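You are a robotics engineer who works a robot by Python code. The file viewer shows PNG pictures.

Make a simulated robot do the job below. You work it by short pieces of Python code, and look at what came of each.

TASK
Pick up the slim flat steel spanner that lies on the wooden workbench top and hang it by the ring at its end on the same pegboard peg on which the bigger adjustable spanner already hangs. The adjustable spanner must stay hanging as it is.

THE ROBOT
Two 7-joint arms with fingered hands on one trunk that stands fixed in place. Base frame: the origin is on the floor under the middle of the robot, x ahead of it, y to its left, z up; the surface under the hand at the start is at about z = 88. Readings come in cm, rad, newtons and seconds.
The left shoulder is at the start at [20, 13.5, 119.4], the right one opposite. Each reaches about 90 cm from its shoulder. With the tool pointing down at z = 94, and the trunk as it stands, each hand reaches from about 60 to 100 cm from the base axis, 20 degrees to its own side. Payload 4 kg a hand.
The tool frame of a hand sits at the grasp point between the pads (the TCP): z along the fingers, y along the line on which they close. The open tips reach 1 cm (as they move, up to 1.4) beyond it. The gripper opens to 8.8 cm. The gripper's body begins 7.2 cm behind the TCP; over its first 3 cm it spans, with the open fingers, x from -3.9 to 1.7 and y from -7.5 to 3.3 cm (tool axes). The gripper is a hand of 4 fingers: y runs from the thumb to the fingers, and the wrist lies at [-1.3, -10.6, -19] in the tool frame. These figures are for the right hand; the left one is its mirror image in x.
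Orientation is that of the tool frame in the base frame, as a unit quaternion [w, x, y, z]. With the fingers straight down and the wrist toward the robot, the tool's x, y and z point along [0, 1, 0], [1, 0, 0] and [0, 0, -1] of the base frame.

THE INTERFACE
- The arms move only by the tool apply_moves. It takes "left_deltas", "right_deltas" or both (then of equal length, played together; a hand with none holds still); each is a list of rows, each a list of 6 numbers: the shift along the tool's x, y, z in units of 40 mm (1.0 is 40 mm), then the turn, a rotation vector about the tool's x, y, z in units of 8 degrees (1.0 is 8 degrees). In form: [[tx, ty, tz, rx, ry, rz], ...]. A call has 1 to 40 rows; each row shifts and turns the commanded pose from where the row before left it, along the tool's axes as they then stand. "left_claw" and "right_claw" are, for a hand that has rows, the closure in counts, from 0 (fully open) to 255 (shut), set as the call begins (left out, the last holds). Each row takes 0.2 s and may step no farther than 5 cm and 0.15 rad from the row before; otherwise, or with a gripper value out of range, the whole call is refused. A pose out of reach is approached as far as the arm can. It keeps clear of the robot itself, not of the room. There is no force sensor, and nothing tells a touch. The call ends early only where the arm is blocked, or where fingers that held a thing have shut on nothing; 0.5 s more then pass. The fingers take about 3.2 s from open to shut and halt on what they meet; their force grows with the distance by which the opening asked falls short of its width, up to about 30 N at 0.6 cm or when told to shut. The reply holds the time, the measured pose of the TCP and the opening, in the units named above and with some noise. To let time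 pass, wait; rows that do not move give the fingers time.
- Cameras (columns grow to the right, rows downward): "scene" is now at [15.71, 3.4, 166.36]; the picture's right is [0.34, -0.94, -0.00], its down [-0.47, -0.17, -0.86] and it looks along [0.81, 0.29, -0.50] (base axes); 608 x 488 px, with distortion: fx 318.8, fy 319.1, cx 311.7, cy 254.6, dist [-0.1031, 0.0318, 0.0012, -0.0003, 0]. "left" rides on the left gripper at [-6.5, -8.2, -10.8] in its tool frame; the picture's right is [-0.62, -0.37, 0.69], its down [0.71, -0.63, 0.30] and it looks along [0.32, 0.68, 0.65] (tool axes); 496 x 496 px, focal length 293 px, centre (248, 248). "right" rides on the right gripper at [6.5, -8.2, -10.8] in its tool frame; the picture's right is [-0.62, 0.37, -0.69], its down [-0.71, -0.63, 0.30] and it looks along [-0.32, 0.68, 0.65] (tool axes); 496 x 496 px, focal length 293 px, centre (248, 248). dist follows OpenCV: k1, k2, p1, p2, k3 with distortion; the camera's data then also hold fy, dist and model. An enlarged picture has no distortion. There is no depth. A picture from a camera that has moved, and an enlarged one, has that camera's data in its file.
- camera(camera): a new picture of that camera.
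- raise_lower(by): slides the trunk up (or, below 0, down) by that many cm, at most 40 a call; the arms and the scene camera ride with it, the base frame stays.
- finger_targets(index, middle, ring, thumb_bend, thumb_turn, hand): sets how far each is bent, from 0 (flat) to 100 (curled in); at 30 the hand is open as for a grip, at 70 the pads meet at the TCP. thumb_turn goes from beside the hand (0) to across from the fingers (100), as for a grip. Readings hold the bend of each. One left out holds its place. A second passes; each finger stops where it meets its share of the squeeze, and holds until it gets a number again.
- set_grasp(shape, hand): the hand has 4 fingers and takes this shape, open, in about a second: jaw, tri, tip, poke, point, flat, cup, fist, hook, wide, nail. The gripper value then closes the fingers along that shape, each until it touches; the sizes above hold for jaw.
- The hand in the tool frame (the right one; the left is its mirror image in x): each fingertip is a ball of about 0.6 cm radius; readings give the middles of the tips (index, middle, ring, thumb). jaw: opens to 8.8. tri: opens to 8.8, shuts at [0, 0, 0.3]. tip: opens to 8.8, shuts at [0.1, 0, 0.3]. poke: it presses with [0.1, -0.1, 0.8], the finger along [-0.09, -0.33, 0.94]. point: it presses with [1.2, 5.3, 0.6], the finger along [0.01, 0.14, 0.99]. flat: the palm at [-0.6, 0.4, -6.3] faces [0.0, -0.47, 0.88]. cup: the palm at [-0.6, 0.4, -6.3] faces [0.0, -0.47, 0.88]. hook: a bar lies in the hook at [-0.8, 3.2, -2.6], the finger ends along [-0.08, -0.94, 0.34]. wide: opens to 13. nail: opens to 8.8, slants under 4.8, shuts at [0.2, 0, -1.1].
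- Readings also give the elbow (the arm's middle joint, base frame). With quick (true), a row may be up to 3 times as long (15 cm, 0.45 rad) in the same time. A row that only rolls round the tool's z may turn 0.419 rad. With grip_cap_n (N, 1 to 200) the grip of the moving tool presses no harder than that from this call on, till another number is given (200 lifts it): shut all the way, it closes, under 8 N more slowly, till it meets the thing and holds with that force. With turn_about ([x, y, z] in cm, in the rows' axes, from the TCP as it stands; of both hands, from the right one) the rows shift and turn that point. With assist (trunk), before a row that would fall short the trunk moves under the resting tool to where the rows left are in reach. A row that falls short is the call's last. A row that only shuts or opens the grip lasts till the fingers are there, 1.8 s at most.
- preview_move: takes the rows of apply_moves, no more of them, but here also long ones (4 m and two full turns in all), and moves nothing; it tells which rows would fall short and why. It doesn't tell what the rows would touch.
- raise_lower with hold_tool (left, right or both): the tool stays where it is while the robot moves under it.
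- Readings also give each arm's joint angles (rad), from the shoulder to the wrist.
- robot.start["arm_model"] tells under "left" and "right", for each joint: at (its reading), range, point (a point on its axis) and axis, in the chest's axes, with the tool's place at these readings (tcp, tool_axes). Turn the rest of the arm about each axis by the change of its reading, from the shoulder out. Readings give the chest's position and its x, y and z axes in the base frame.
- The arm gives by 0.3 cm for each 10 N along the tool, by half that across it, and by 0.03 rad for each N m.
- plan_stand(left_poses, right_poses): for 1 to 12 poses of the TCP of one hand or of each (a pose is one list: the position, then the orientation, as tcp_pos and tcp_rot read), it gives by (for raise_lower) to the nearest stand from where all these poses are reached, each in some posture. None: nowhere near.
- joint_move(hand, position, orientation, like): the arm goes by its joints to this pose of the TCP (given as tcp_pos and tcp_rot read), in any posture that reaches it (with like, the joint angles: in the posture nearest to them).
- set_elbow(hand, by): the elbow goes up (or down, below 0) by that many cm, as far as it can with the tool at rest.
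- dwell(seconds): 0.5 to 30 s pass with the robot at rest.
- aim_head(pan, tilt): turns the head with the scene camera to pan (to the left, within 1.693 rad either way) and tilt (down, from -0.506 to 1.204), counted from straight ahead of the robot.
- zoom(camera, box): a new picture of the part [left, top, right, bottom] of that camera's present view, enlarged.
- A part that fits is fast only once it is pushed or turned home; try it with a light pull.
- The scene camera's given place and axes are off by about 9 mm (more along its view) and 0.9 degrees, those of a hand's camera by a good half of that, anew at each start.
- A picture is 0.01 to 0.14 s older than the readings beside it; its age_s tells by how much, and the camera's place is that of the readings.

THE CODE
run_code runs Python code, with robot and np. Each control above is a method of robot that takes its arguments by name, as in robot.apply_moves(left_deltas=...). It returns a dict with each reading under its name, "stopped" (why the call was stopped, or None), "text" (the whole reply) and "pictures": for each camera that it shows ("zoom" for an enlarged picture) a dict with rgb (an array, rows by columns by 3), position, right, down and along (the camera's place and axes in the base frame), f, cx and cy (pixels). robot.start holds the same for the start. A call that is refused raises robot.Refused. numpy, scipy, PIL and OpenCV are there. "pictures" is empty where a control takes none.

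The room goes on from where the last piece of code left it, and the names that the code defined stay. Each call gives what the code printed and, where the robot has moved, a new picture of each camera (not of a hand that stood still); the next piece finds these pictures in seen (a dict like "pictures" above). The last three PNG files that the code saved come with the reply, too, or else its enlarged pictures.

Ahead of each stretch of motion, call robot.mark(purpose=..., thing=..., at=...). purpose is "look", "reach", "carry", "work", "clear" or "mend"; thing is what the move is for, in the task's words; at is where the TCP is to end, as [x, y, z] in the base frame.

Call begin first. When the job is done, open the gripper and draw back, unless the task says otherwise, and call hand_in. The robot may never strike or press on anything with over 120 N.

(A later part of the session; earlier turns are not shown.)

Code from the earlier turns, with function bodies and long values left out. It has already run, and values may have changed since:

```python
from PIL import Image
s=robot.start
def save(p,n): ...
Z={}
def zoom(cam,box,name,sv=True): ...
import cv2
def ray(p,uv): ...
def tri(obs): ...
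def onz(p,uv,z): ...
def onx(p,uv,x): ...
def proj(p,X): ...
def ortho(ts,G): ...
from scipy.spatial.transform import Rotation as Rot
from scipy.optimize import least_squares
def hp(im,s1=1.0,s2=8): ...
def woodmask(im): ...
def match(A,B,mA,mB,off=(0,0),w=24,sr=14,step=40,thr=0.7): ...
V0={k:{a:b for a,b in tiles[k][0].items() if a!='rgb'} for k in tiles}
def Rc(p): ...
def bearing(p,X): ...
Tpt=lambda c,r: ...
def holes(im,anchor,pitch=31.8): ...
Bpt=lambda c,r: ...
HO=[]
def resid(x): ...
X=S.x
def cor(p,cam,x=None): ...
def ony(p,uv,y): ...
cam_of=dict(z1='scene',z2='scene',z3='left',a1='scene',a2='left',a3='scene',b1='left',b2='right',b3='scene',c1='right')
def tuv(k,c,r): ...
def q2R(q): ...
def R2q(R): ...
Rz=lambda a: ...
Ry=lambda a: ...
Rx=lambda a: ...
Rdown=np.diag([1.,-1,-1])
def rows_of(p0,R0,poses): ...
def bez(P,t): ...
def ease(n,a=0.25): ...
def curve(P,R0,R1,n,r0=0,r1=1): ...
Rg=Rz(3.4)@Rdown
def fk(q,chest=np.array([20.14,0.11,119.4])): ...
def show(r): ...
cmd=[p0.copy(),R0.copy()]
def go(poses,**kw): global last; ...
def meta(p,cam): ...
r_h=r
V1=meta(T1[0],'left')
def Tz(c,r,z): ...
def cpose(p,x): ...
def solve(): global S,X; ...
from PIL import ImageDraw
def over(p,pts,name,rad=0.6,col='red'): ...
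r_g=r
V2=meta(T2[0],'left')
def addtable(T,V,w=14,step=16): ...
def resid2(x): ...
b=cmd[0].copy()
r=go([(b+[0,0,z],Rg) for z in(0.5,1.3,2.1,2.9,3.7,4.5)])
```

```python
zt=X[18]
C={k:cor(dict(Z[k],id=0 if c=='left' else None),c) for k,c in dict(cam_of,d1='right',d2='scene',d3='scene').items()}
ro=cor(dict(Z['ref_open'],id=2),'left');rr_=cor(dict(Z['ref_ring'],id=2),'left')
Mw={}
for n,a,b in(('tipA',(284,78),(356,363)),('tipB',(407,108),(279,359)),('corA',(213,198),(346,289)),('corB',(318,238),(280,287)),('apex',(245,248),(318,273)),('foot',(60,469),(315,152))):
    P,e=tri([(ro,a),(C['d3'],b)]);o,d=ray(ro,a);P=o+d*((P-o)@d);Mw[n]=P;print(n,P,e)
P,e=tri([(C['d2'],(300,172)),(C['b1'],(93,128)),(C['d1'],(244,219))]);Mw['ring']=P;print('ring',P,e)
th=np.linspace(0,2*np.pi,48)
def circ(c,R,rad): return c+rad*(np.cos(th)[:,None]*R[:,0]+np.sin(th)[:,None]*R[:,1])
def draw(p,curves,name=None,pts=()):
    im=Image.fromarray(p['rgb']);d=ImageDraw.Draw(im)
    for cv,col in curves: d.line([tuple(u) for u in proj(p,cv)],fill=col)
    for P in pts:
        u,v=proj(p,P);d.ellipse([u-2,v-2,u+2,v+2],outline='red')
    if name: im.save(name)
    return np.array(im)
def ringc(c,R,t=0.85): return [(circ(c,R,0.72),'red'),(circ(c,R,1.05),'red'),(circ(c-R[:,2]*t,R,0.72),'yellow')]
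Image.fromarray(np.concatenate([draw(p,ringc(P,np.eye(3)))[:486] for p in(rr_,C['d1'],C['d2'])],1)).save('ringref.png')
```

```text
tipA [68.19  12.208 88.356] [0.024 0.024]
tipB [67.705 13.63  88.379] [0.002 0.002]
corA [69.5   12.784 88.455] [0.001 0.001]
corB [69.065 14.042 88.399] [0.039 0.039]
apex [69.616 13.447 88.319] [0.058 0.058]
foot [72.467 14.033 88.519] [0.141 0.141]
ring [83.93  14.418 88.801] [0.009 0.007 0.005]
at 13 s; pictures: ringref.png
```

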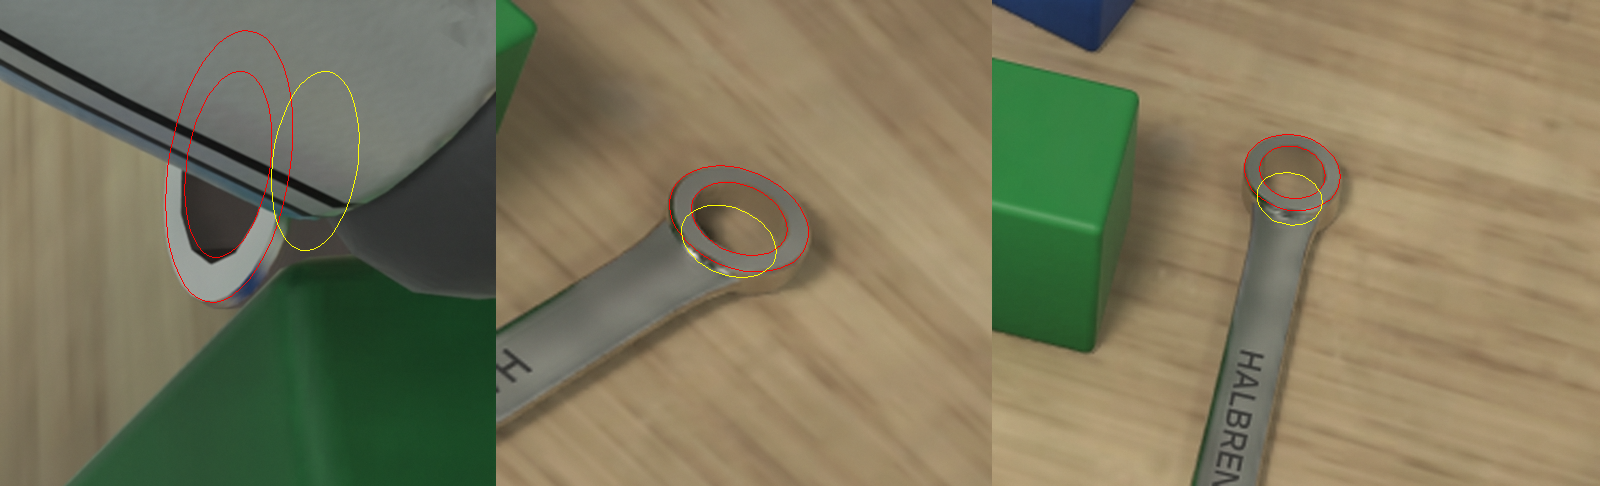

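```python
for n,a in(('tipA',(284,78)),('tipB',(407,108)),('corA',(213,198)),('corB',(318,238)),('apex',(245,248)),('foot',(60,469))): Mw[n]=onz(ro,a,88.41)
Rs0=Rz(3.4);cs0=Mw['ring']+np.array([0.02,0.03,0.01]);Mw['ring']=cs0
M={n:Rs0.T@(P-cs0) for n,P in Mw.items()}
th2=np.linspace(0,2*np.pi,720)
def fitsp(obs,edges,c0,R0_):
    def f(x):
        c=c0+x[:3];R=R0_@Rot.from_rotvec(x[3:]).as_matrix();r=[]
        for p,n,uv,sg in obs: r+=list((proj(p,c+R@M[n])-uv)/sg)
        for p,rad,dz,uvs,sg in edges:
            for uv in uvs:
                o,d=ray(p,uv);cc=c+R[:,2]*dz;P=o+d*((cc-o)@R[:,2])/(d@R[:,2]);v=P-cc;Q=cc+v/np.linalg.norm(v)*rad
                t=proj(p,Q+np.cross(R[:,2],v)*0.01)-proj(p,Q);t/=np.linalg.norm(t);e=proj(p,Q)-uv
                r.append((e[0]*t[1]-e[1]*t[0])/sg)
        return np.array(r)
    S_=least_squares(f,np.zeros(6),loss='soft_l1');print('res',np.round(S_.fun,1))
    return c0+S_.x[:3],R0_@Rot.from_rotvec(S_.x[3:]).as_matrix()
RCT=np.mean([q2R(rr['left_tcp_rot']).T@Rc(V) for V,rr in((V1,r_h),(V2,r_g),(V0['left'],s))],0);u_,_,v_=np.linalg.svd(RCT);RCT=u_@v_
def tcp_of(p):
    R=Rc(p)@RCT.T;return p['position']-R@np.array([-6.5,-8.2,-10.85]),R
i1,i2,i4,h3=cor(Z['i1'],'left'),cor(Z['i2'],'left'),cor(Z['i4'],'scene'),cor(Z['h3'],'right')
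obs=[(i1,n,uv,2) for n,uv in(('tipA',(315,69)),('tipB',(441,128)),('corA',(232,180)),('corB',(348,241)),('apex',(272,239)),('foot',(63,429)))]
obs+=[(i4,'apex',(237,358),4),(i4,'corA',(263,379),4),(i4,'corB',(209,375),4),(h3,'ring',(377,82),4)]
edges=[(i2,1.05,0,[(140,152),(127,230),(138,310),(170,356),(215,372)],2),(i2,0.72,0,[(153,200),(153,262),(172,303),(205,322),(262,283),(285,215)],2),(i2,0.72,-0.85,[(256,205),(259,248)],3)]
cs,Rs=fitsp(obs,edges,cs0+[0,0,5],Rs0)
Pt,Rt=tcp_of(Z['i1']);print(Pt)
def report():
    print('ring top',cs,'in tool',Rt.T@(cs-Pt),'rot vs flat (x roll,y pitch,z yaw)',np.degrees(Rot.from_matrix((Rt@Rdown).T@Rs).as_rotvec()))
    print('tips in spanner frame',[Rs.T@(Pt+Rt@np.array(t)-cs) for t in last['left_fingertips']])
report()
Image.fromarray(np.concatenate([draw(p,ringc(cs,Rs),pts=[cs+Rs@v for v in M.values()])[:486] for p in(i1,i2,h3)],1)).save('fit.png')
```

```text
res [ 0.2  0.6  1.6  0.1  1.4 -0.4 -0.7  0.2 -1.8 -0.9 -1.9  0.1 -0.2  1.1  0.6 -1.  -0.1  0.6 -0.4  0.5 -0.3 -0.6 -0.4 -1.7 -0.6  1.8  2.5  1.8  0.8 -0.2  0.
 -1.2 -0.6]
[75.959 13.764 91.933]
ring top [83.706 14.215 94.223] in tool [ 7.752  0.007 -2.318] rot vs flat (x roll,y pitch,z yaw) [-9.988 -8.623 -3.333]
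tips in spanner frame [array([-8.068, -1.112, -0.279]), array([-6.549, -0.598,  3.575]), array([-5.114, -0.582,  3.906]), array([-8.041,  0.936,  0.215])]
at 13 s; pictures: fit.png
```

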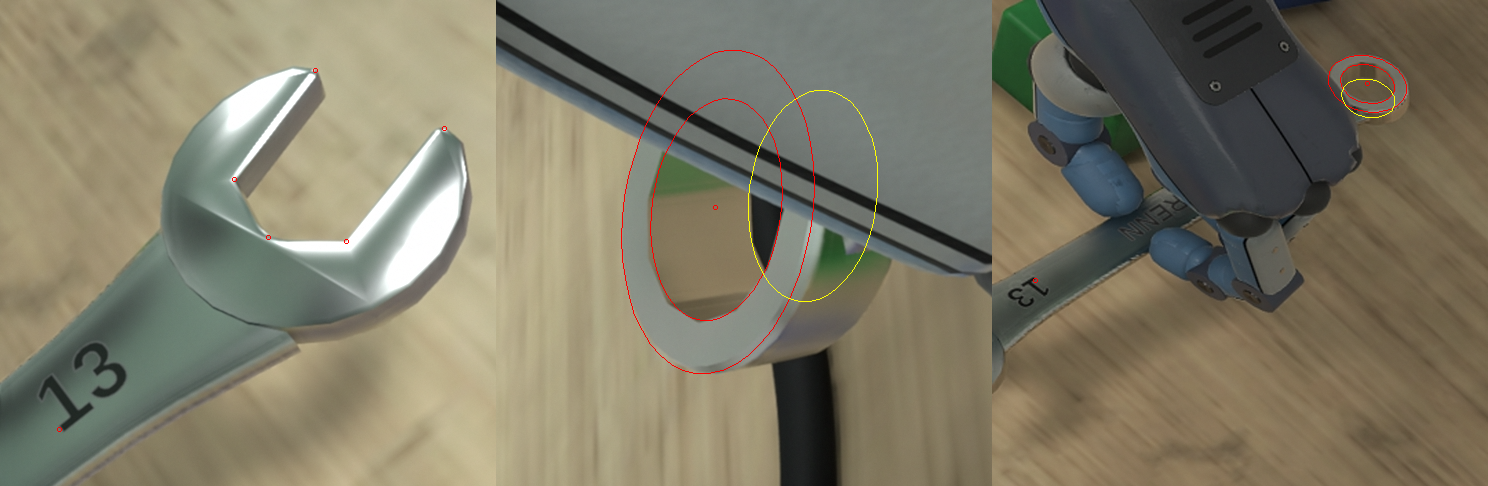

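```python
r=robot.dwell(seconds=1.0);show(r);last=r
zoom('left',[285,160,410,285],'j1',sv=False);zoom('left',[90,370,160,440],'j2',sv=False)
Image.fromarray(np.concatenate([np.concatenate([Z['i1']['rgb'],Z['j1']['rgb']],1),np.concatenate([Z['i2']['rgb'],Z['j2']['rgb']],1)],0)).save('cmp.png')
def shift(a,b,c,w=30,sr=40):
    A,B=hp(a['rgb'],1,6),hp(b['rgb'],1,6);u,v=c;B=np.pad(B,sr)
    s_=cv2.matchTemplate(B[v-w:v+w+2*sr+1,u-w:u+w+2*sr+1],A[v-w:v+w+1,u-w:u+w+1],cv2.TM_CCOEFF_NORMED)
    i,j=np.unravel_index(s_.argmax(),s_.shape)
    if i in(0,2*sr) or j in(0,2*sr): return None
    di=0.5*(s_[i-1,j]-s_[i+1,j])/(s_[i-1,j]-2*s_[i,j]+s_[i+1,j]);dj=0.5*(s_[i,j-1]-s_[i,j+1])/(s_[i,j-1]-2*s_[i,j]+s_[i,j+1])
    return np.array([j-sr+dj,i-sr+di,s_[i,j]])
print(shift(Z['i1'],Z['j1'],(84,386),45),shift(Z['i1'],Z['j1'],(348,241)),shift(Z['i2'],Z['j2'],(200,330),45))
```

```text
None {'time': 14.1, 'left_tcp_pos': [75.98, 13.87, 91.88], 'left_tcp_rot': [-0.001, 1.0, 0.03, -0.002], 'left_finger_gap': 0.66, 'left_shape': 'nail', 'left_bend': [74.0, 99.0, 100.0, 50.0, 100.0], 'left_fingertips': [[-0.25, 0.79, -0.99], [0.73, -0.33, -4.89], [2.1, -0.34, -5.43], [-0.15, -1.31, -1.13]], 'left_joint angles': [0.075, 1.105, -0.199, 1.326, 0.97, 1.08, -2.325], 'left_elbow': [53.81, 16.75, 132.34], 'trunk travel left (down, up)': [-64.9, 12.1], 'chest position': [20.15, -0.03, 119.3]}
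j1 1160.9 -146.8 349.2 (496, 496, 3)
j2 2073.0 1119.5 -864.5 (496, 496, 3)
[-0.038 -0.03   1.   ] [-0.094 -0.079  0.999] [ 0.375 -0.025  0.985]
at 14 s; pictures: scene, cmp.png
```

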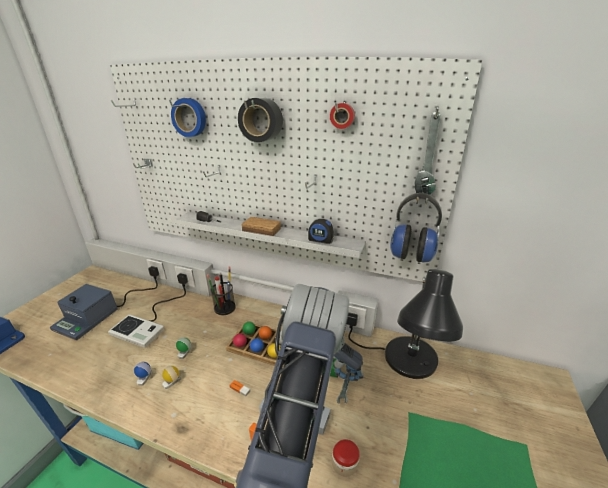

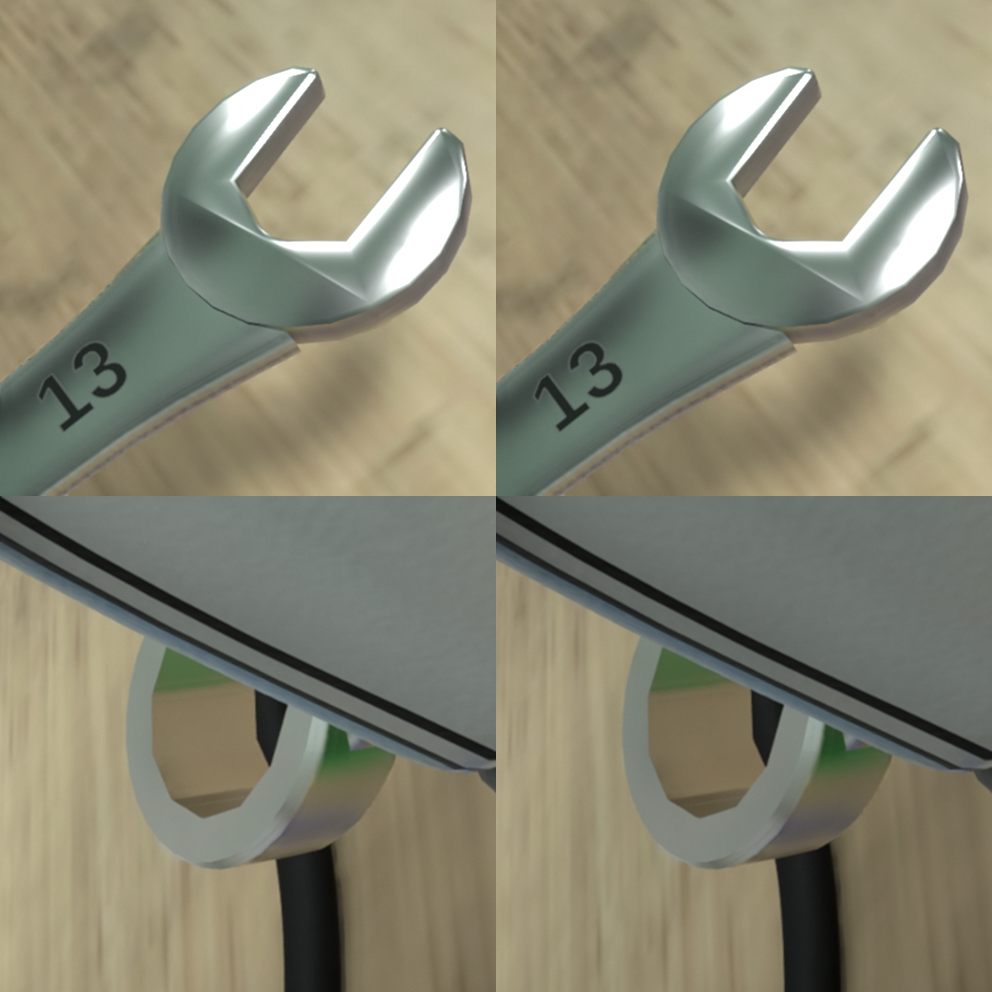

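```python
c_in=Rt.T@(cs-Pt);R_in=Rt.T@Rs
tip=tri([(C['a1'],(324,214)),(C['a2'],(247,148))])[0];bend=tri([(C['a1'],(297,343)),(C['a2'],(333,260))])[0];print(tip,bend)
def Rsp(phi,psi,yaw=0): return Rz(yaw)@Ry(-(90-phi))@Rz(psi)
def tool_for(cmid,R):
    Rt_=R@R_in.T;return cmid+R[:,2]*0.425-Rt_@c_in,Rt_
ud=np.array([-0.5,0,0.866])
for phi in(50,45,42,38):
    out=[]
    for psi in(0,15,25,35,45):
        p,R=tool_for(tip+ud*1.1,Rsp(phi,psi));w=p+R@np.array([1.3,-10.6,-19]);out.append(np.linalg.norm(w-[20.03,13.55,131.4]))
    print(phi,np.array(out))
print('lamp elbow',tri([(cor(s['pictures']['left'],'left'),(345,135)),(cor(s['pictures']['right'],'right'),(162,150))]))
```

```text
[ 94.313   3.079 161.726] [ 95.62    3.096 159.813]
50 [72.502 70.873 70.042 69.453 69.132]
45 [70.852 69.242 68.422 67.844 67.531]
42 [69.889 68.298 67.49  66.921 66.617]
38 [68.645 67.09  66.302 65.75  65.459]
lamp elbow (array([100.037,  -2.926, 113.897]), array([0.074, 0.074]))
at 14 s; pictures: none, as the robot has not moved
```

```python
Rthr=Rsp(42,30)
ps,Rst=tool_for(tip+np.array([-4.5,0,1.2]),Rthr);print(ps)
robot.mark(purpose='carry',thing='slim flat steel spanner',at=[float(v) for v in ps])
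z_before=last['chest position'][2]
r=robot.raise_lower(by=12.0);show(r);last=r
cmd[0]=cmd[0]+np.array([0,0,12.0])
zoom('left',[285,160,410,285],'k1',sv=False)
sh=shift(Z['i1'],Z['k1'],(84,386),45);print(sh,tcp_of(Z['k1'])[0],cmd[0])
path=curve([cmd[0],[74,17,128],[72,15,156],ps],cmd[1],Rst,34,0.1,1.0)
t=robot.preview_move(left_deltas=rows_of(cmd[0],cmd[1],path+[tool_for(tip+ud*1.1,Rthr)]))['text'];print(t)
if t.startswith('every') and sh is not None and np.hypot(*sh[:2])<10 and r['stopped'] is None:
    r=go(path)
    zoom('left',[285,160,410,285],'k1');zoom('left',[70,356,210,496],'k2')
```

```text
[ 85.753  -1.056 157.35 ]
None {'time': 16.1, 'left_tcp_pos': [76.06, 13.82, 103.84], 'left_tcp_rot': [-0.001, 1.0, 0.03, -0.002], 'left_finger_gap': 0.66, 'left_shape': 'nail', 'left_bend': [74.0, 99.0, 100.0, 50.0, 100.0], 'left_fingertips': [[-0.25, 0.79, -0.99], [0.73, -0.33, -4.89], [2.1, -0.34, -5.43], [-0.15, -1.31, -1.13]], 'left_joint angles': [0.075, 1.108, -0.199, 1.325, 0.974, 1.08, -2.328], 'left_elbow': [53.76, 16.42, 144.33], 'trunk travel left (down, up)': [-76.9, 0.1], 'chest position': [20.21, -0.03, 131.33]}
k1 1160.9 -146.8 349.2 (496, 496, 3)
[0.045 0.063 0.984] [ 76.085  13.814 103.727] [ 76.19  13.89 103.95]
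every row is in reach
left fingertips at the last pose, as now bent (base frame): [[89.1, -2.1, 158.0], [87.1, -0.9, 161.2], [87.6, -0.1, 162.4], [88.1, -0.3, 157.5]]
None {'time': 23.2, 'left_tcp_pos': [85.67, -1.12, 157.32], 'left_tcp_rot': [0.056, 0.908, 0.285, 0.301], 'left_finger_gap': 0.61, 'left_shape': 'nail', 'left_bend': [74.0, 99.0, 100.0, 50.0, 100.0], 'left_fingertips': [[-0.25, 0.79, -0.99], [0.73, -0.33, -4.89], [2.1, -0.34, -5.43], [-0.38, -1.33, -1.06]], 'left_joint angles': [-0.316, 0.482, -0.347, 0.946, 0.77, 0.826, -1.33], 'left_elbow': [39.4, 8.65, 161.92], "left joints allow a turn about the tool's z of": [0.349, -2.094], 'trunk travel left (down, up)': [-76.9, 0.1], 'chest position': [20.18, -0.05, 131.3]}
err [-0.083 -0.064 -0.03 ] [ 0.18  -0.057 -0.134]
k1 1160.9 -146.8 349.2 (496, 496, 3)
k2 1036.5 630.6 -382.6 (496, 496, 3)
at 23 s; pictures: scene, right, left, k1.png, k2.png
```

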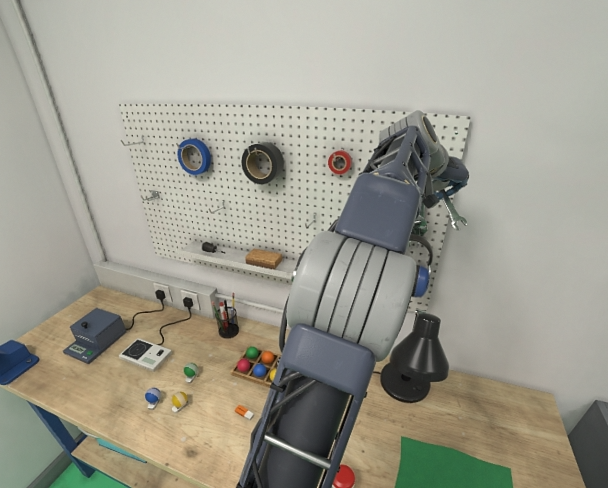

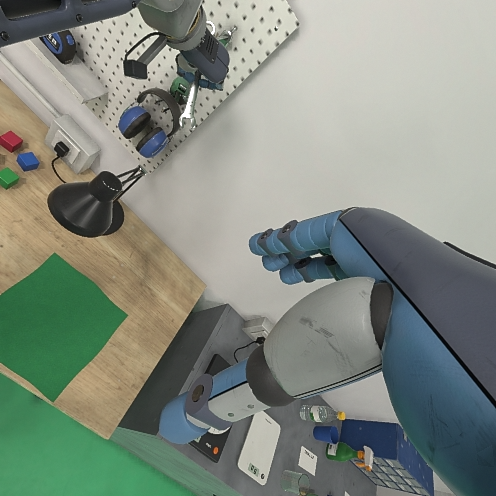

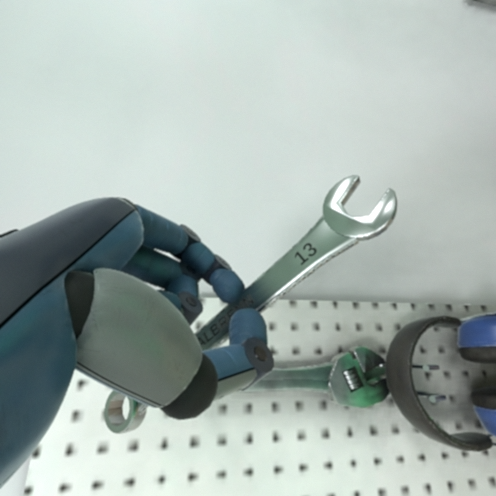

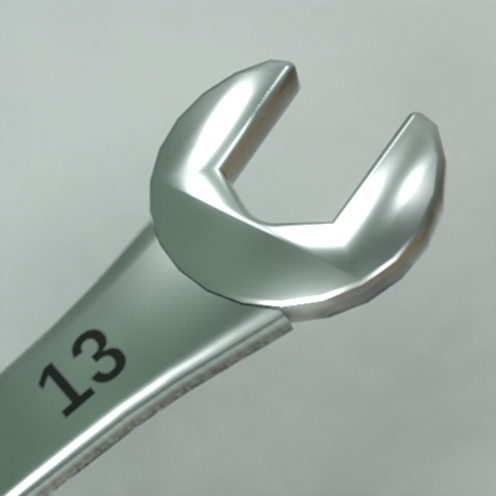

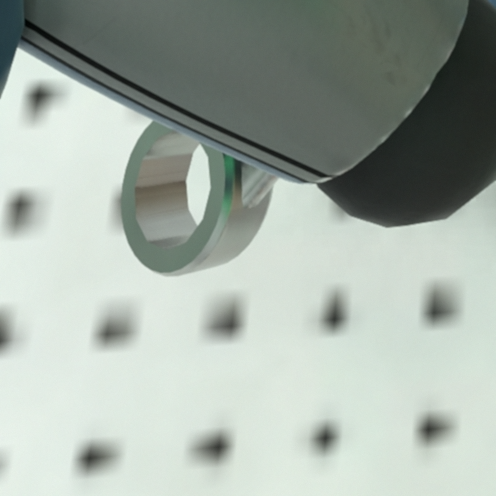

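```python
r_s=r
zoom('left',[85,372,160,447],'k3');zoom('right',[195,8,250,63],'k4');zoom('scene',[430,185,480,235],'k5')
zoom('right',[160,80,220,140],'k6',sv=False)
def addholes(T,V):
    Bs=[];Is=[]
    rs=0.08;yy=X[20]+np.arange(30,-8,-rs);zz=X[21]+np.arange(10,-48,-rs)
    G=np.stack(np.broadcast_arrays((X[19]-X[23]*(yy-X[20]))[None,:],yy[None,:],zz[:,None]),-1)
    im=ortho([cor(dict(p,id=V['id']),V['cam']) for p in T],G)
    P,I=holes(im,np.array([30/rs,10/rs]),X[22]/rs)
    y=yy[0]-P[:,0]*rs;W=np.stack([X[19]-X[23]*(y-X[20]),y,zz[0]-P[:,1]*rs],1)
    print(V['cam'],len(P),'mean off',np.mean(W[:,1]-(X[20]-I[:,0]*X[22])),np.mean(W[:,2]-(X[21]-I[:,1]*X[22])))
    HO.append((V,bearing(cor(V,V['cam']),W),I));return im
T3=[robot.zoom(camera='left',box=[l,296,l+200,496])['pictures']['zoom'] for l in(0,148,296)]
V3=dict(meta(T3[0],'left'),id=3);addholes(T3,V3)
T4=[robot.zoom(camera='right',box=[l,t,l+130,t+130])['pictures']['zoom'] for l,t in((180,0),(60,0),(90,60))]
V4=dict(meta(T4[0],'right'),id=4);addholes(T4,V4)
T5=[robot.zoom(camera='scene',box=[l,t,l+125,t+100])['pictures']['zoom'] for l in(270,370) for t in(100,200)]
V5=dict(meta(T5[0],'scene'),id=5);addholes(T5,V5)
solve();print(X[24:].reshape(-1,6))
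```

```text
k3 1934.8 1078.0 -820.1 (496, 496, 3)
k4 2638.3 478.0 2164.4 (496, 496, 3)
k5 2974.9 -1068.5 671.9 (486, 608, 3)
k6 2418.5 727.5 1388.8 (496, 496, 3)
left 49 mean off -0.12626171499058203 -0.022593592577201626
right 70 mean off -0.11250060165265226 -0.24537908794165
scene 56 mean off 0.0011542766562866774 -0.0036553628886691414
[[-0.696 -1.202 -0.305  0.004  0.006 -0.007]
 [ 0.306 -0.18   0.633  0.006  0.006 -0.004]
 [ 0.307 -0.52   0.143 -0.003  0.001  0.003]] [ 88.061 102.668   2.988 161.634   2.541   0.001]
[[0.102 0.138 0.095 0.    0.002 0.001]
 [0.124 0.083 0.097 0.001 0.001 0.001]
 [0.11  0.096 0.125 0.001 0.001 0.001]] [0.16  0.089 0.103 0.145 0.003 0.002]
0.30321007915349746
[[ 0.006 -0.005 -0.048 -0.    -0.001 -0.   ]
 [ 0.015 -0.056 -0.011  0.    -0.001 -0.   ]
 [-0.017  0.035  0.01  -0.     0.001  0.001]
 [-0.027  0.009  0.02   0.     0.     0.   ]
 [ 0.071  0.057 -0.009  0.002 -0.002  0.   ]
 [-0.002 -0.     0.002 -0.    -0.     0.   ]
 [ 0.     0.     0.     0.     0.     0.   ]
 [ 0.     0.     0.     0.     0.     0.   ]
 [ 0.     0.     0.     0.     0.     0.   ]
 [ 0.     0.     0.     0.     0.     0.   ]]
at 23 s; pictures: k3.png, k4.png, k5.png
```

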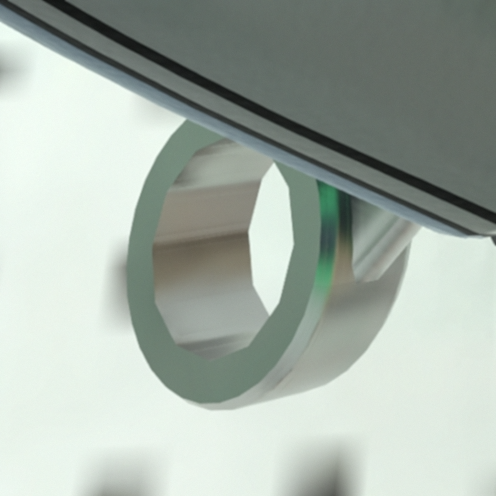

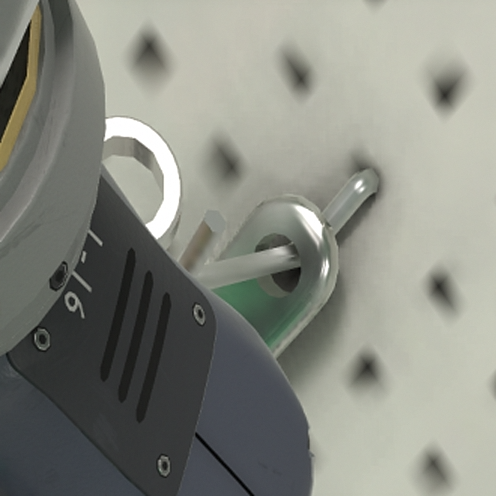

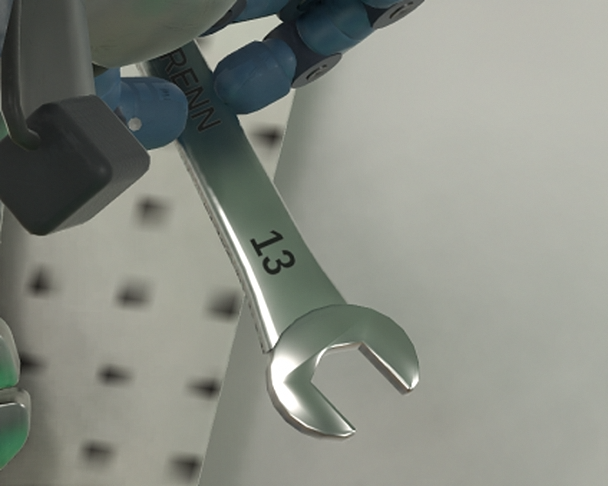

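```python
C={k:cor(dict(Z[k],id=0 if c=='left' else None),c) for k,c in dict(cam_of,d1='right',d2='scene',d3='scene').items()}
K={k:cor(dict(Z[k],id=i),c) for k,c,i in(('k1','left',3),('k2','left',3),('k3','left',3),('k4','right',4),('k5','scene',5),('k6','right',4))}
tip,e=tri([(C['a1'],(324,214)),(C['a2'],(247,148)),(K['k4'],(215,221))]);print('tip',tip,e)
bend,e=tri([(C['a1'],(297,343)),(C['a2'],(333,260))]);print('bend',bend,e)
print('top',tri([(C['a1'],(320,185)),(C['a2'],(112,112)),(K['k4'],(370,179))]))
print('adj hole',tri([(C['a1'],(293,342)),(C['a2'],(256,251)),(K['k4'],(278,263))]))
for k,n,pts in(('a3',12,[(347,155),(340,250),(227,330),(209,257)]),('b3',25,[(400,132),(403,222),(220,283),(181,213)])):
    y=X[20]+n*X[22];print(k,[ony(C[k],uv,y)-np.array([X[19]-X[23]*n*X[22],y,X[21]-8*X[22]])+X[19:22] for uv in pts])
ro=cor(dict(Z['ref_open'],id=2),'left')
for n,a in(('tipA',(284,78)),('tipB',(407,108)),('corA',(213,198)),('corB',(318,238)),('apex',(245,248)),('foot',(60,469))): Mw[n]=onz(ro,a,X[18]+0.52)
cs0=tri([(C['d2'],(300,172)),(C['b1'],(93,128)),(C['d1'],(244,219))])[0];print(cs0,onz(cor(dict(Z['ref_ring'],id=2),'left'),(228,170),X[18]+0.88));Mw['ring']=cs0
M={n:Rs0.T@(P-cs0) for n,P in Mw.items()};print(M)
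obs=[(K['k1'],n,uv,2) for n,uv in(('tipA',(293,63)),('tipB',(413,112)),('corA',(217,169)),('corB',(332,222)),('apex',(261,223)),('foot',(64,416)))]
obs+=[(K['k5'],'corA',(360,342),3),(K['k5'],'corB',(310,382),3),(K['k5'],'apex',(323,350),3)]
edges=[(K['k3'],1.05,0,[(183,122),(143,180),(127,260),(136,335),(165,388),(200,403),(262,378),(305,305),(319,230)],2),(K['k3'],0.73,0,[(198,150),(168,188),(152,245),(155,305),(176,347),(210,360),(247,348),(278,302),(294,243),(289,188)],2),(K['k3'],0.73,-0.85,[(262,180),(248,230),(252,285)],3),(K['k4'],1.05,0,[(112,116),(140,121),(166,145),(179,185),(172,220)],2)]
Pt,Rt=tcp_of(Z['k1'])
cs,Rs=fitsp(obs,edges,Pt+Rt@c_in,Rt@R_in);report();print('axis',Rs[:,2],'elev',np.degrees(np.arcsin(Rs[2,2])),Pt,cmd[0])
root=np.array([X[19]-0.45,tip[1],X[21]-1.93])
pegc=[(np.array([tip,bend,root]),'blue')]
Image.fromarray(np.concatenate([draw(K[k],ringc(cs,Rs)+pegc,pts=[cs+Rs@v for v in M.values()])[:486] for k in('k3','k4','k5')],1)).save('fit.png')
```

```text
tip [ 94.418   2.968 161.864] [0.014 0.022 0.029]
bend [ 95.661   2.977 159.949] [0.014 0.014]
top (array([102.598,   2.959, 161.711]), array([0.021, 0.035, 0.027]))
adj hole (array([101.202,   2.987, 159.464]), array([0.045, 0.011, 0.052]))
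a3 [array([102.603,   2.988, 161.631]), array([102.237,   2.988, 159.713]), array([ 95.378,   2.988, 160.081]), array([ 94.367,   2.988, 161.843])]
b3 [array([102.516,   2.988, 161.669]), array([102.159,   2.988, 159.688]), array([ 95.317,   2.988, 160.097]), array([ 94.404,   2.988, 161.857])]
[83.996 14.338 88.943] [84.004 14.399 88.941]
{'tipA': array([-15.837,  -1.148,  -0.363]), 'tipB': array([-16.233,   0.271,  -0.363]), 'corA': array([-14.505,  -0.747,  -0.363]), 'corB': array([-14.859,   0.581,  -0.363]), 'apex': array([-14.35 ,   0.02 ,  -0.363]), 'foot': array([-11.44 ,   0.266,  -0.363]), 'ring': array([0., 0., 0.])}
res [-0.7  0.7  2.5  0.3  1.7 -0.   0.1 -0.1 -2.3 -0.7 -1.1 -0.4  0.3 -0.2 -0.6 -0.5 -0.1 -0.2 -1.6  0.2 -0.7 -1.5 -1.3 -2.6 -2.1 -2.1 -1.9  0.7  1.6  1.6  1.9
  2.4  1.2  2.2  1.1  1.6  1.3 -0.4 -0.2 -0.3  0.4  0.6  0.2 -0.3 -0.9]
ring top [ 88.894   3.277 163.305] in tool [ 7.652 -0.494 -2.738] rot vs flat (x roll,y pitch,z yaw) [-10.657 -11.14    0.599]
tips in spanner frame [array([-8.123, -1.   , -0.395]), array([-6.385, -0.612,  3.381]), array([-4.937, -0.692,  3.638]), array([-8.178,  1.07 ,  0.085])]
axis [-0.773 -0.021  0.635] elev 39.38718620715968 [ 85.693  -1.172 157.284] [ 85.753  -1.056 157.35 ]
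at 23 s; pictures: fit.png
```

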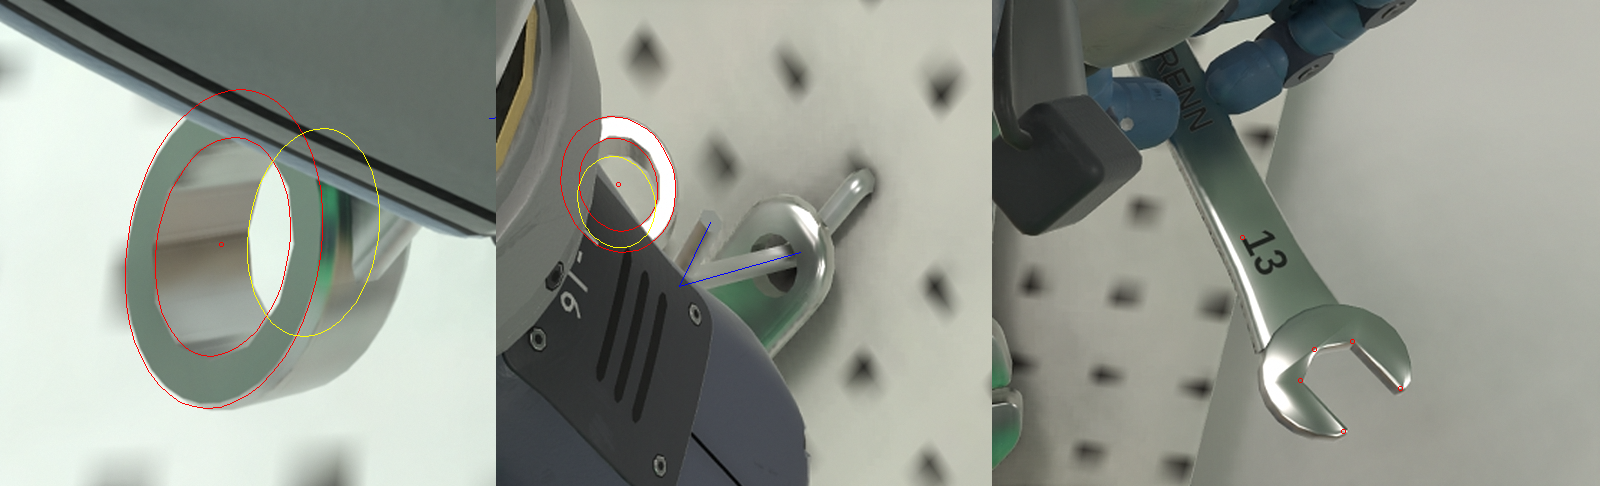

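```python
c_in=Rt.T@(cs-Pt);R_in=Rt.T@Rs
off_p=cmd[0]-Pt;off_R=cmd[1]@Rt.T;print(off_p,np.degrees(Rot.from_matrix(off_R).as_rotvec()))
tip=np.array([94.41,2.975,161.86]);bend=np.array([95.47,2.975,160.04]);root=np.array([102.2,2.975,159.70])
ud=(tip-bend)/np.linalg.norm(tip-bend);sd_=(root-bend)/np.linalg.norm(root-bend);print(ud,sd_)
print('psi now',np.degrees(np.arcsin(Rs[1,0])))
def cmd_for(cmid,R):
    p,Rr=tool_for(cmid,R);return p+off_p,off_R@Rr
W=np.r_[np.linspace(tip,bend,40),np.linspace(bend,root,100)]
def clear(c,R):
    q=(W-c)@R;rho=np.hypot(q[:,0],q[:,1]);dr=np.abs(rho-0.9)-0.19;dz_=np.abs(q[:,2])-0.44
    return (np.hypot(np.maximum(dr,0),np.maximum(dz_,0))+np.minimum(np.maximum(dr,dz_),0)).min()-0.25
for phi in(44,42,40,38,36):
    for psi in(34,42,50):
        R=Rsp(phi,psi);c=tip+ud*0.9
        p,Rr=cmd_for(c,R);w=p+Rr@np.array([1.3,-10.6,-19])
        t=robot.preview_move(left_deltas=rows_of(cmd[0],cmd[1],curve([cmd[0],p],cmd[1],Rr,6)+[cmd_for(tip,R),cmd_for(tip-ud*1.2,R)]))['text']
        print(phi,psi,round(np.linalg.norm(w-[20.07,13.45,131.35]),2),round(clear(tip-ud*0.6,R),3),round(clear(c,R),3),t[:110].split('\n')[0])
```

```text
[0.06  0.116 0.065] [-0.104  0.003  0.119]
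[-0.503  0.     0.864] [ 0.999  0.    -0.05 ]
psi now 33.52944028017008
44 34 69.08 0.314 0.381 left hand would fall short: row 6 (row 6: the arm is stretched; short by 0.4 cm and 0.0 rad; no clear posture 
44 42 68.67 0.314 0.381 every row is in reach
44 50 68.4 0.314 0.381 every row is in reach
42 34 68.47 0.292 0.353 every row is in reach
42 42 68.06 0.292 0.353 every row is in reach
42 50 67.8 0.292 0.353 every row is in reach
40 34 67.87 0.269 0.324 every row is in reach
40 42 67.47 0.269 0.324 every row is in reach
40 50 67.21 0.269 0.324 every row is in reach
38 34 67.29 0.247 0.296 every row is in reach
38 42 66.9 0.247 0.296 every row is in reach
38 50 66.64 0.247 0.296 every row is in reach
36 34 66.73 0.222 0.267 every row is in reach
36 42 66.34 0.222 0.267 every row is in reach
36 50 66.09 0.222 0.267 every row is in reach
at 23 s; pictures: scene
```

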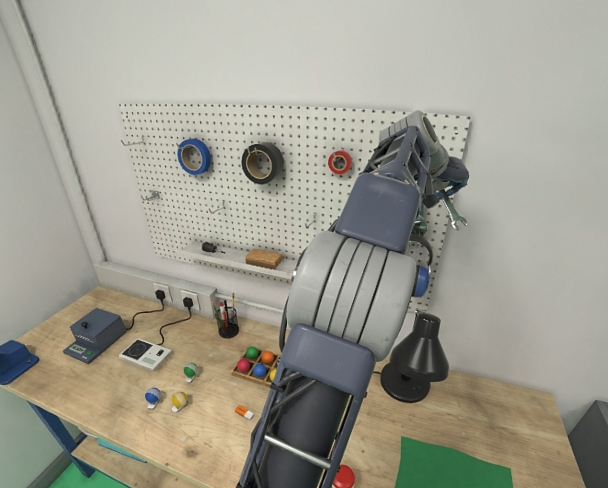

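```python
Rthr=Rsp(39,35);c1=tip+Rthr[:,2]*1.1+np.array([0,0,0.08])
p1,R1=cmd_for(c1,Rthr)
robot.mark(purpose='carry',thing='slim flat steel spanner',at=[float(v) for v in p1])
r=go(curve([cmd[0],(cmd[0]+p1)/2+[0.5,0,0.3],p1],cmd[1],R1,8))
def look3(tag):
    zoom('left',[285,160,410,285],tag+'1',sv=False);zoom('left',[85,372,160,447],tag+'3',sv=False);zoom('right',[195,8,250,63],tag+'4',sv=False);zoom('left',[70,350,210,490],tag+'2',sv=False)
    P_,R_=tcp_of(Z[tag+'1']);c,R=P_+R_@c_in,R_@R_in
    print('tcp',P_,'ring mid',c-R[:,2]*0.425,'tip in ring frame',R.T@(tip-c+R[:,2]*0.425),'clear',clear(c-R[:,2]*0.425,R))
    print('shift',shift(Z['k1'],Z[tag+'1'],(84,372),45),shift(Z['k1'],Z[tag+'1'],(332,222)),shift(Z['k3'],Z[tag+'3'],(200,370),45))
    cv=ringc(c,R)+[(np.array([tip,bend,root]),'blue')]
    Image.fromarray(np.concatenate([draw(cor(dict(Z[tag+'2'],id=3),'left'),cv),draw(cor(dict(Z[tag+'3'],id=3),'left'),cv),draw(cor(dict(Z[tag+'4'],id=4),'right'),cv)],1)).save(tag+'o.png')
    Image.fromarray(np.concatenate([Z[tag+k]['rgb'] for k in'214'],1)).save(tag+'r.png')
look3('m')
```

```text
None {'time': 25.4, 'left_tcp_pos': [89.93, -1.73, 156.93], 'left_tcp_rot': [0.072, 0.906, 0.291, 0.299], 'left_finger_gap': 0.6, 'left_shape': 'nail', 'left_bend': [74.0, 99.0, 100.0, 50.0, 100.0], 'left_fingertips': [[-0.25, 0.79, -0.99], [0.73, -0.33, -4.89], [2.1, -0.34, -5.43], [-0.17, -1.32, -1.16]], 'left_joint angles': [-0.237, 0.677, -0.337, 0.621, 0.792, 0.92, -1.227], 'left_elbow': [44.91, 8.89, 157.49], "left joints allow a turn about the tool's z of": [0.0, -1.745], 'trunk travel left (down, up)': [-76.9, 0.1], 'chest position': [20.19, -0.05, 131.3]}
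err [-0.195 -0.175 -0.142] [0.135 0.013 0.016]
m1 1160.9 -146.8 349.2 (496, 496, 3)
m3 1934.8 1078.0 -820.1 (496, 496, 3)
m4 2638.3 478.0 2164.4 (496, 496, 3)
m2 1036.5 630.6 -361.4 (496, 496, 3)
tcp [ 89.943  -1.761 157.014] ring mid [ 93.437   2.891 162.632] tip in ring frame [ 0.06   0.059 -1.242] clear 0.7675440733158838
shift [ 7.621 14.054  0.923] [17.632 23.854  0.955] None
at 25 s; pictures: scene, left, mo.png, mr.png
```

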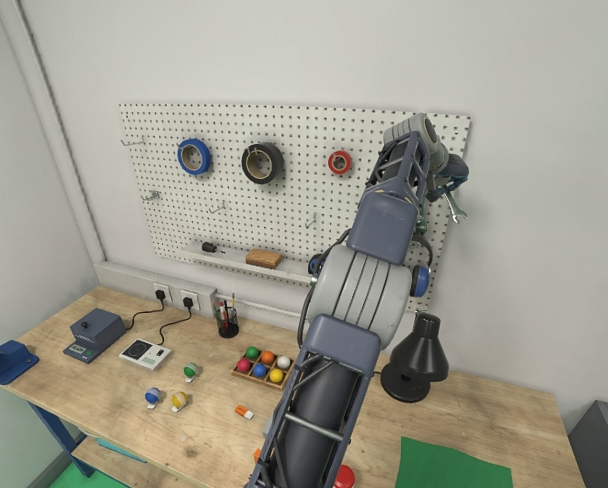

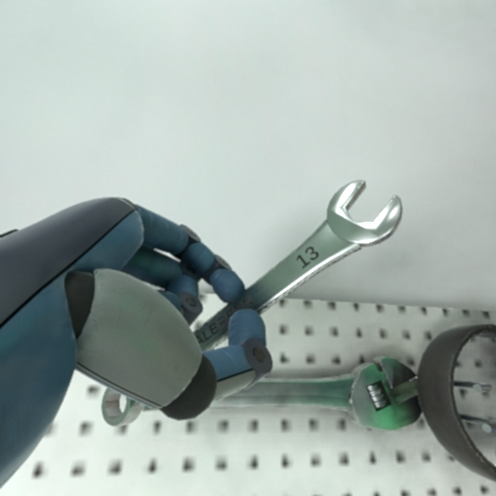

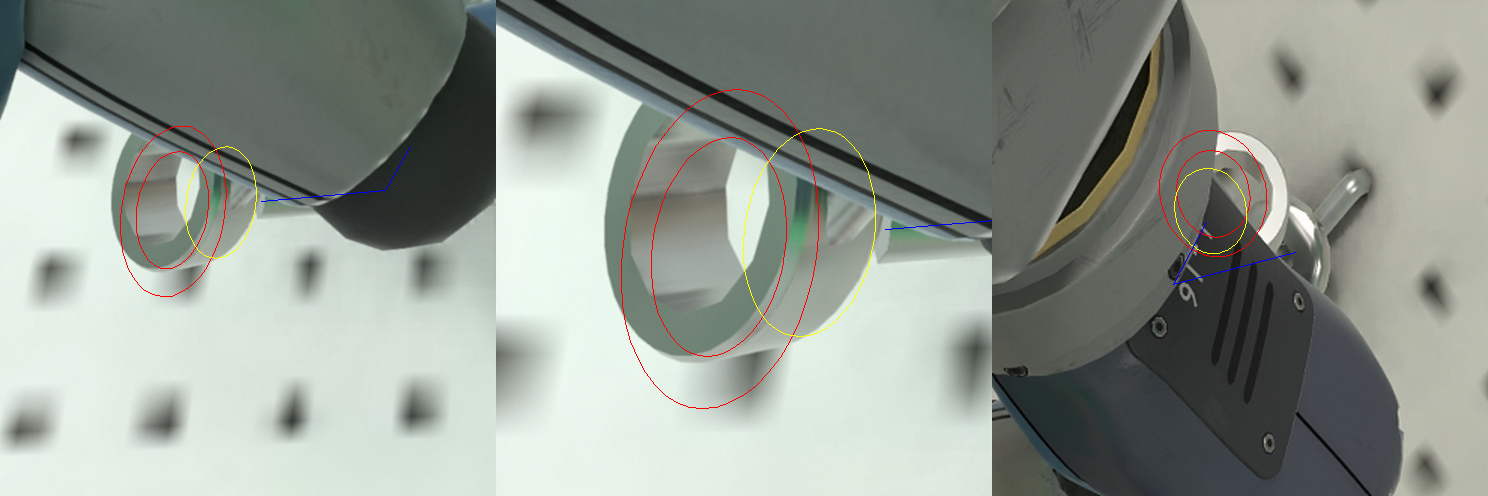

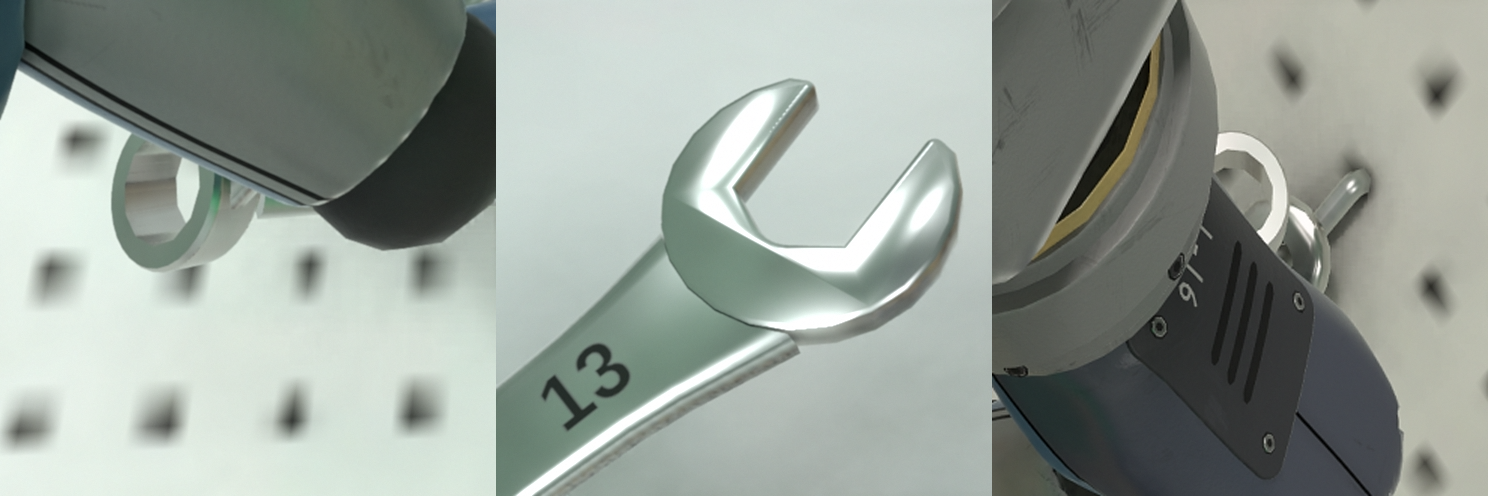

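```python
for i in range(3):
    r=robot.dwell(seconds=0.5);last=r
    zoom('left',[285,160,410,285],'n1',sv=False);zoom('left',[85,372,160,447],'n3',sv=False)
    print(r['time'],r['left_finger_gap'],r['left_fingertips'][0],r['left_fingertips'][3],tcp_of(Z['n1'])[0],shift(Z['m1'],Z['n1'],(350,246)),shift(Z['m3'],Z['n3'],(190,320),45))
zoom('right',[195,8,250,63],'n4',sv=False);zoom('scene',[430,185,480,235],'n5',sv=False)
save(Z['n1'],'n1.png');save(Z['n3'],'n3.png');Image.fromarray(np.concatenate([Z['n4']['rgb'][:486],Z['n5']['rgb']],1)).save('n45.png')
```

```text
n1 1160.9 -146.8 349.2 (496, 496, 3)
n3 1934.8 1078.0 -820.1 (496, 496, 3)
25.9 0.6 [-0.25, 0.79, -0.99] [-0.17, -1.32, -1.16] [ 89.944  -1.76  157.019] [-0.095 -0.136  0.981] [0.005 0.02  0.999]
n1 1160.9 -146.8 349.2 (496, 496, 3)
n3 1934.8 1078.0 -820.1 (496, 496, 3)
26.4 0.6 [-0.25, 0.79, -0.99] [-0.17, -1.32, -1.16] [ 89.944  -1.76  157.019] [-0.009 -0.008  0.999] [0.001 0.01  0.999]
n1 1160.9 -146.8 349.2 (496, 496, 3)
n3 1934.8 1078.0 -820.1 (496, 496, 3)
26.9 0.6 [-0.25, 0.79, -0.99] [-0.17, -1.32, -1.16] [ 89.943  -1.76  157.018] [-0.08  -0.109  0.986] [-0.007  0.014  0.999]
n4 2638.3 478.0 2164.4 (496, 496, 3)
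n5 2974.9 -1068.5 671.9 (486, 608, 3)
at 27 s; pictures: scene, n1.png, n3.png, n45.png
```

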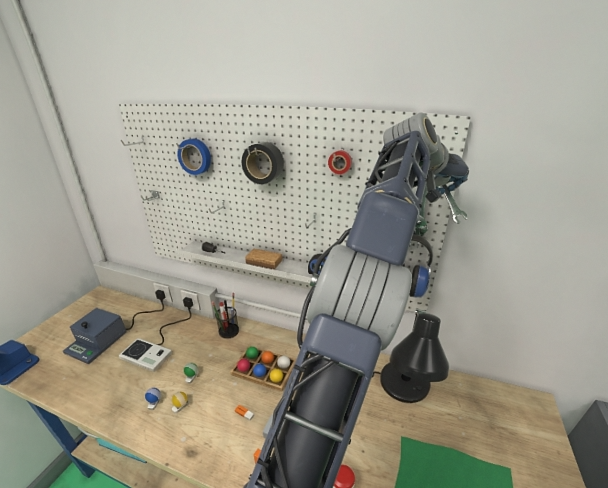

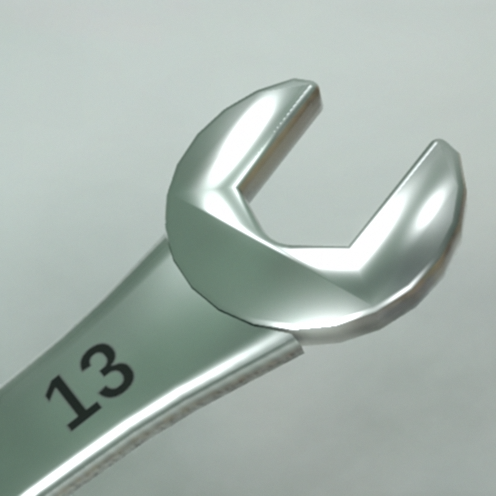

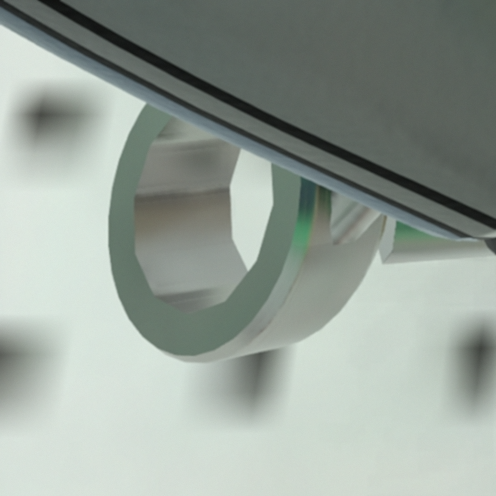

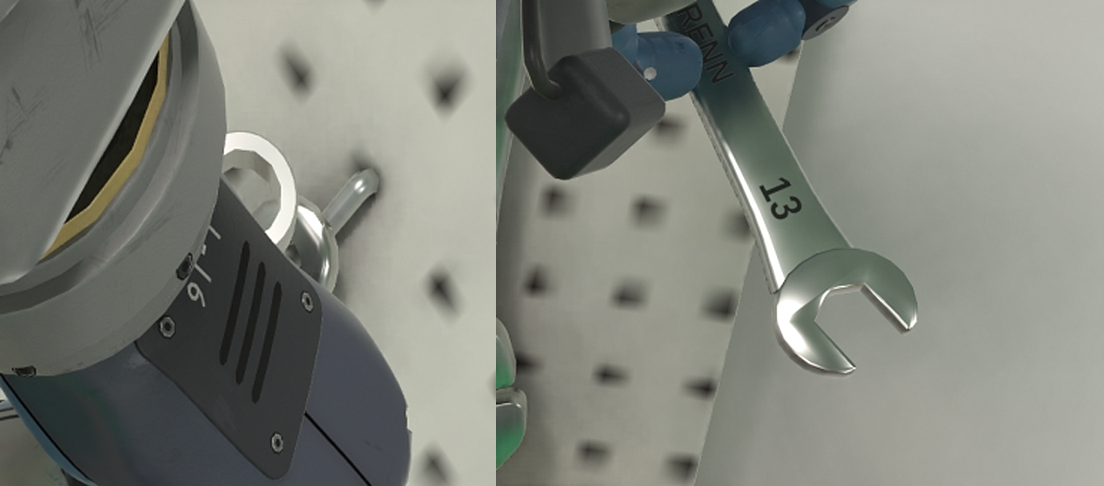

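```python
N={k:cor(dict(Z[k],id=i),c) for k,c,i in(('n1','left',3),('n3','left',3),('n4','right',4),('n5','scene',5))}
obs=[(N['n1'],n,uv,2) for n,uv in(('tipA',(315,82)),('tipB',(437,139)),('corA',(234,189)),('corB',(350,246)),('apex',(277,245)),('foot',(68,430)))]
obs+=[(N['n5'],'corA',(366,284),3),(N['n5'],'corB',(318,321),3),(N['n5'],'apex',(329,291),3)]
edges=[(N['n3'],1.04,0,[(145,104),(120,152),(108,225),(118,293),(146,338),(185,355),(238,335),(282,275),(300,195)],2),(N['n3'],0.75,0,[(152,142),(135,193),(135,255),(154,298),(188,313),(225,302),(258,260),(273,203)],2),(N['n3'],0.75,-0.85,[(230,186),(232,238)],3),(N['n4'],1.04,0,[(238,131),(266,139),(287,162),(297,195),(290,228)],2)]
Pt,Rt=tcp_of(Z['n1'])
c_in_old,R_in_old=c_in,R_in
cs,Rs=fitsp(obs,edges,Pt+Rt@c_in,Rt@R_in);report();print('axis',Rs[:,2],'elev',np.degrees(np.arcsin(Rs[2,2])),'psi',np.degrees(np.arcsin(Rs[1,0])))
cm=cs-Rs[:,2]*0.425;print('mid',cm,'tip in ring',Rs.T@(tip-cm),clear(cm,Rs))
ue=np.stack([np.cross([0,1,0],ud),[0,1,0],ud],1)
pegc=[(np.array([tip,bend,root]),'blue'),(circ(tip,ue,0.25),'blue')]
Image.fromarray(np.concatenate([draw(N[k],ringc(cs,Rs)+pegc,pts=[cs+Rs@v for v in M.values()])[:486] for k in('n3','n4','n5')],1)).save('fit.png')
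p=zoom('left',[130,392,170,432],'n6',sv=False);Image.fromarray(np.concatenate([p['rgb'],draw(cor(dict(p,id=3),'left'),pegc)],1)).save('n6.png')
```

```text
res [-0.4  0.3  2.   0.6  1.2 -0.9 -1.3  1.2 -3.3 -0.6 -2.   0.5  0.5  0.2 -0.7  0.1  0.6  0.3 -1.   0.3  0.2 -0.  -0.7 -1.3 -0.9  0.2 -0.3  0.   0.6  1.4  2.
  0.2  0.8  1.   0.5 -1.1 -0.7  1.7  2.1  1.8  1.6  0.6]
ring top [ 93.267   2.61  163.124] in tool [ 7.706 -0.119 -2.835] rot vs flat (x roll,y pitch,z yaw) [-11.273 -11.267  -2.321]
tips in spanner frame [array([-8.143, -1.01 , -0.442]), array([-6.433, -0.597,  3.344]), array([-4.984, -0.608,  3.605]), array([-8.075,  1.03 ,  0.124])]
axis [-0.78   0.013  0.626] elev 38.71929599735848 psi 32.22540802014561
mid [ 93.598   2.604 162.858] tip in ring [-0.023  0.472 -1.253] 0.5965679685998966
n6 3627.7 1463.2 -1785.6 (496, 496, 3)
at 27 s; pictures: fit.png, n6.png
```

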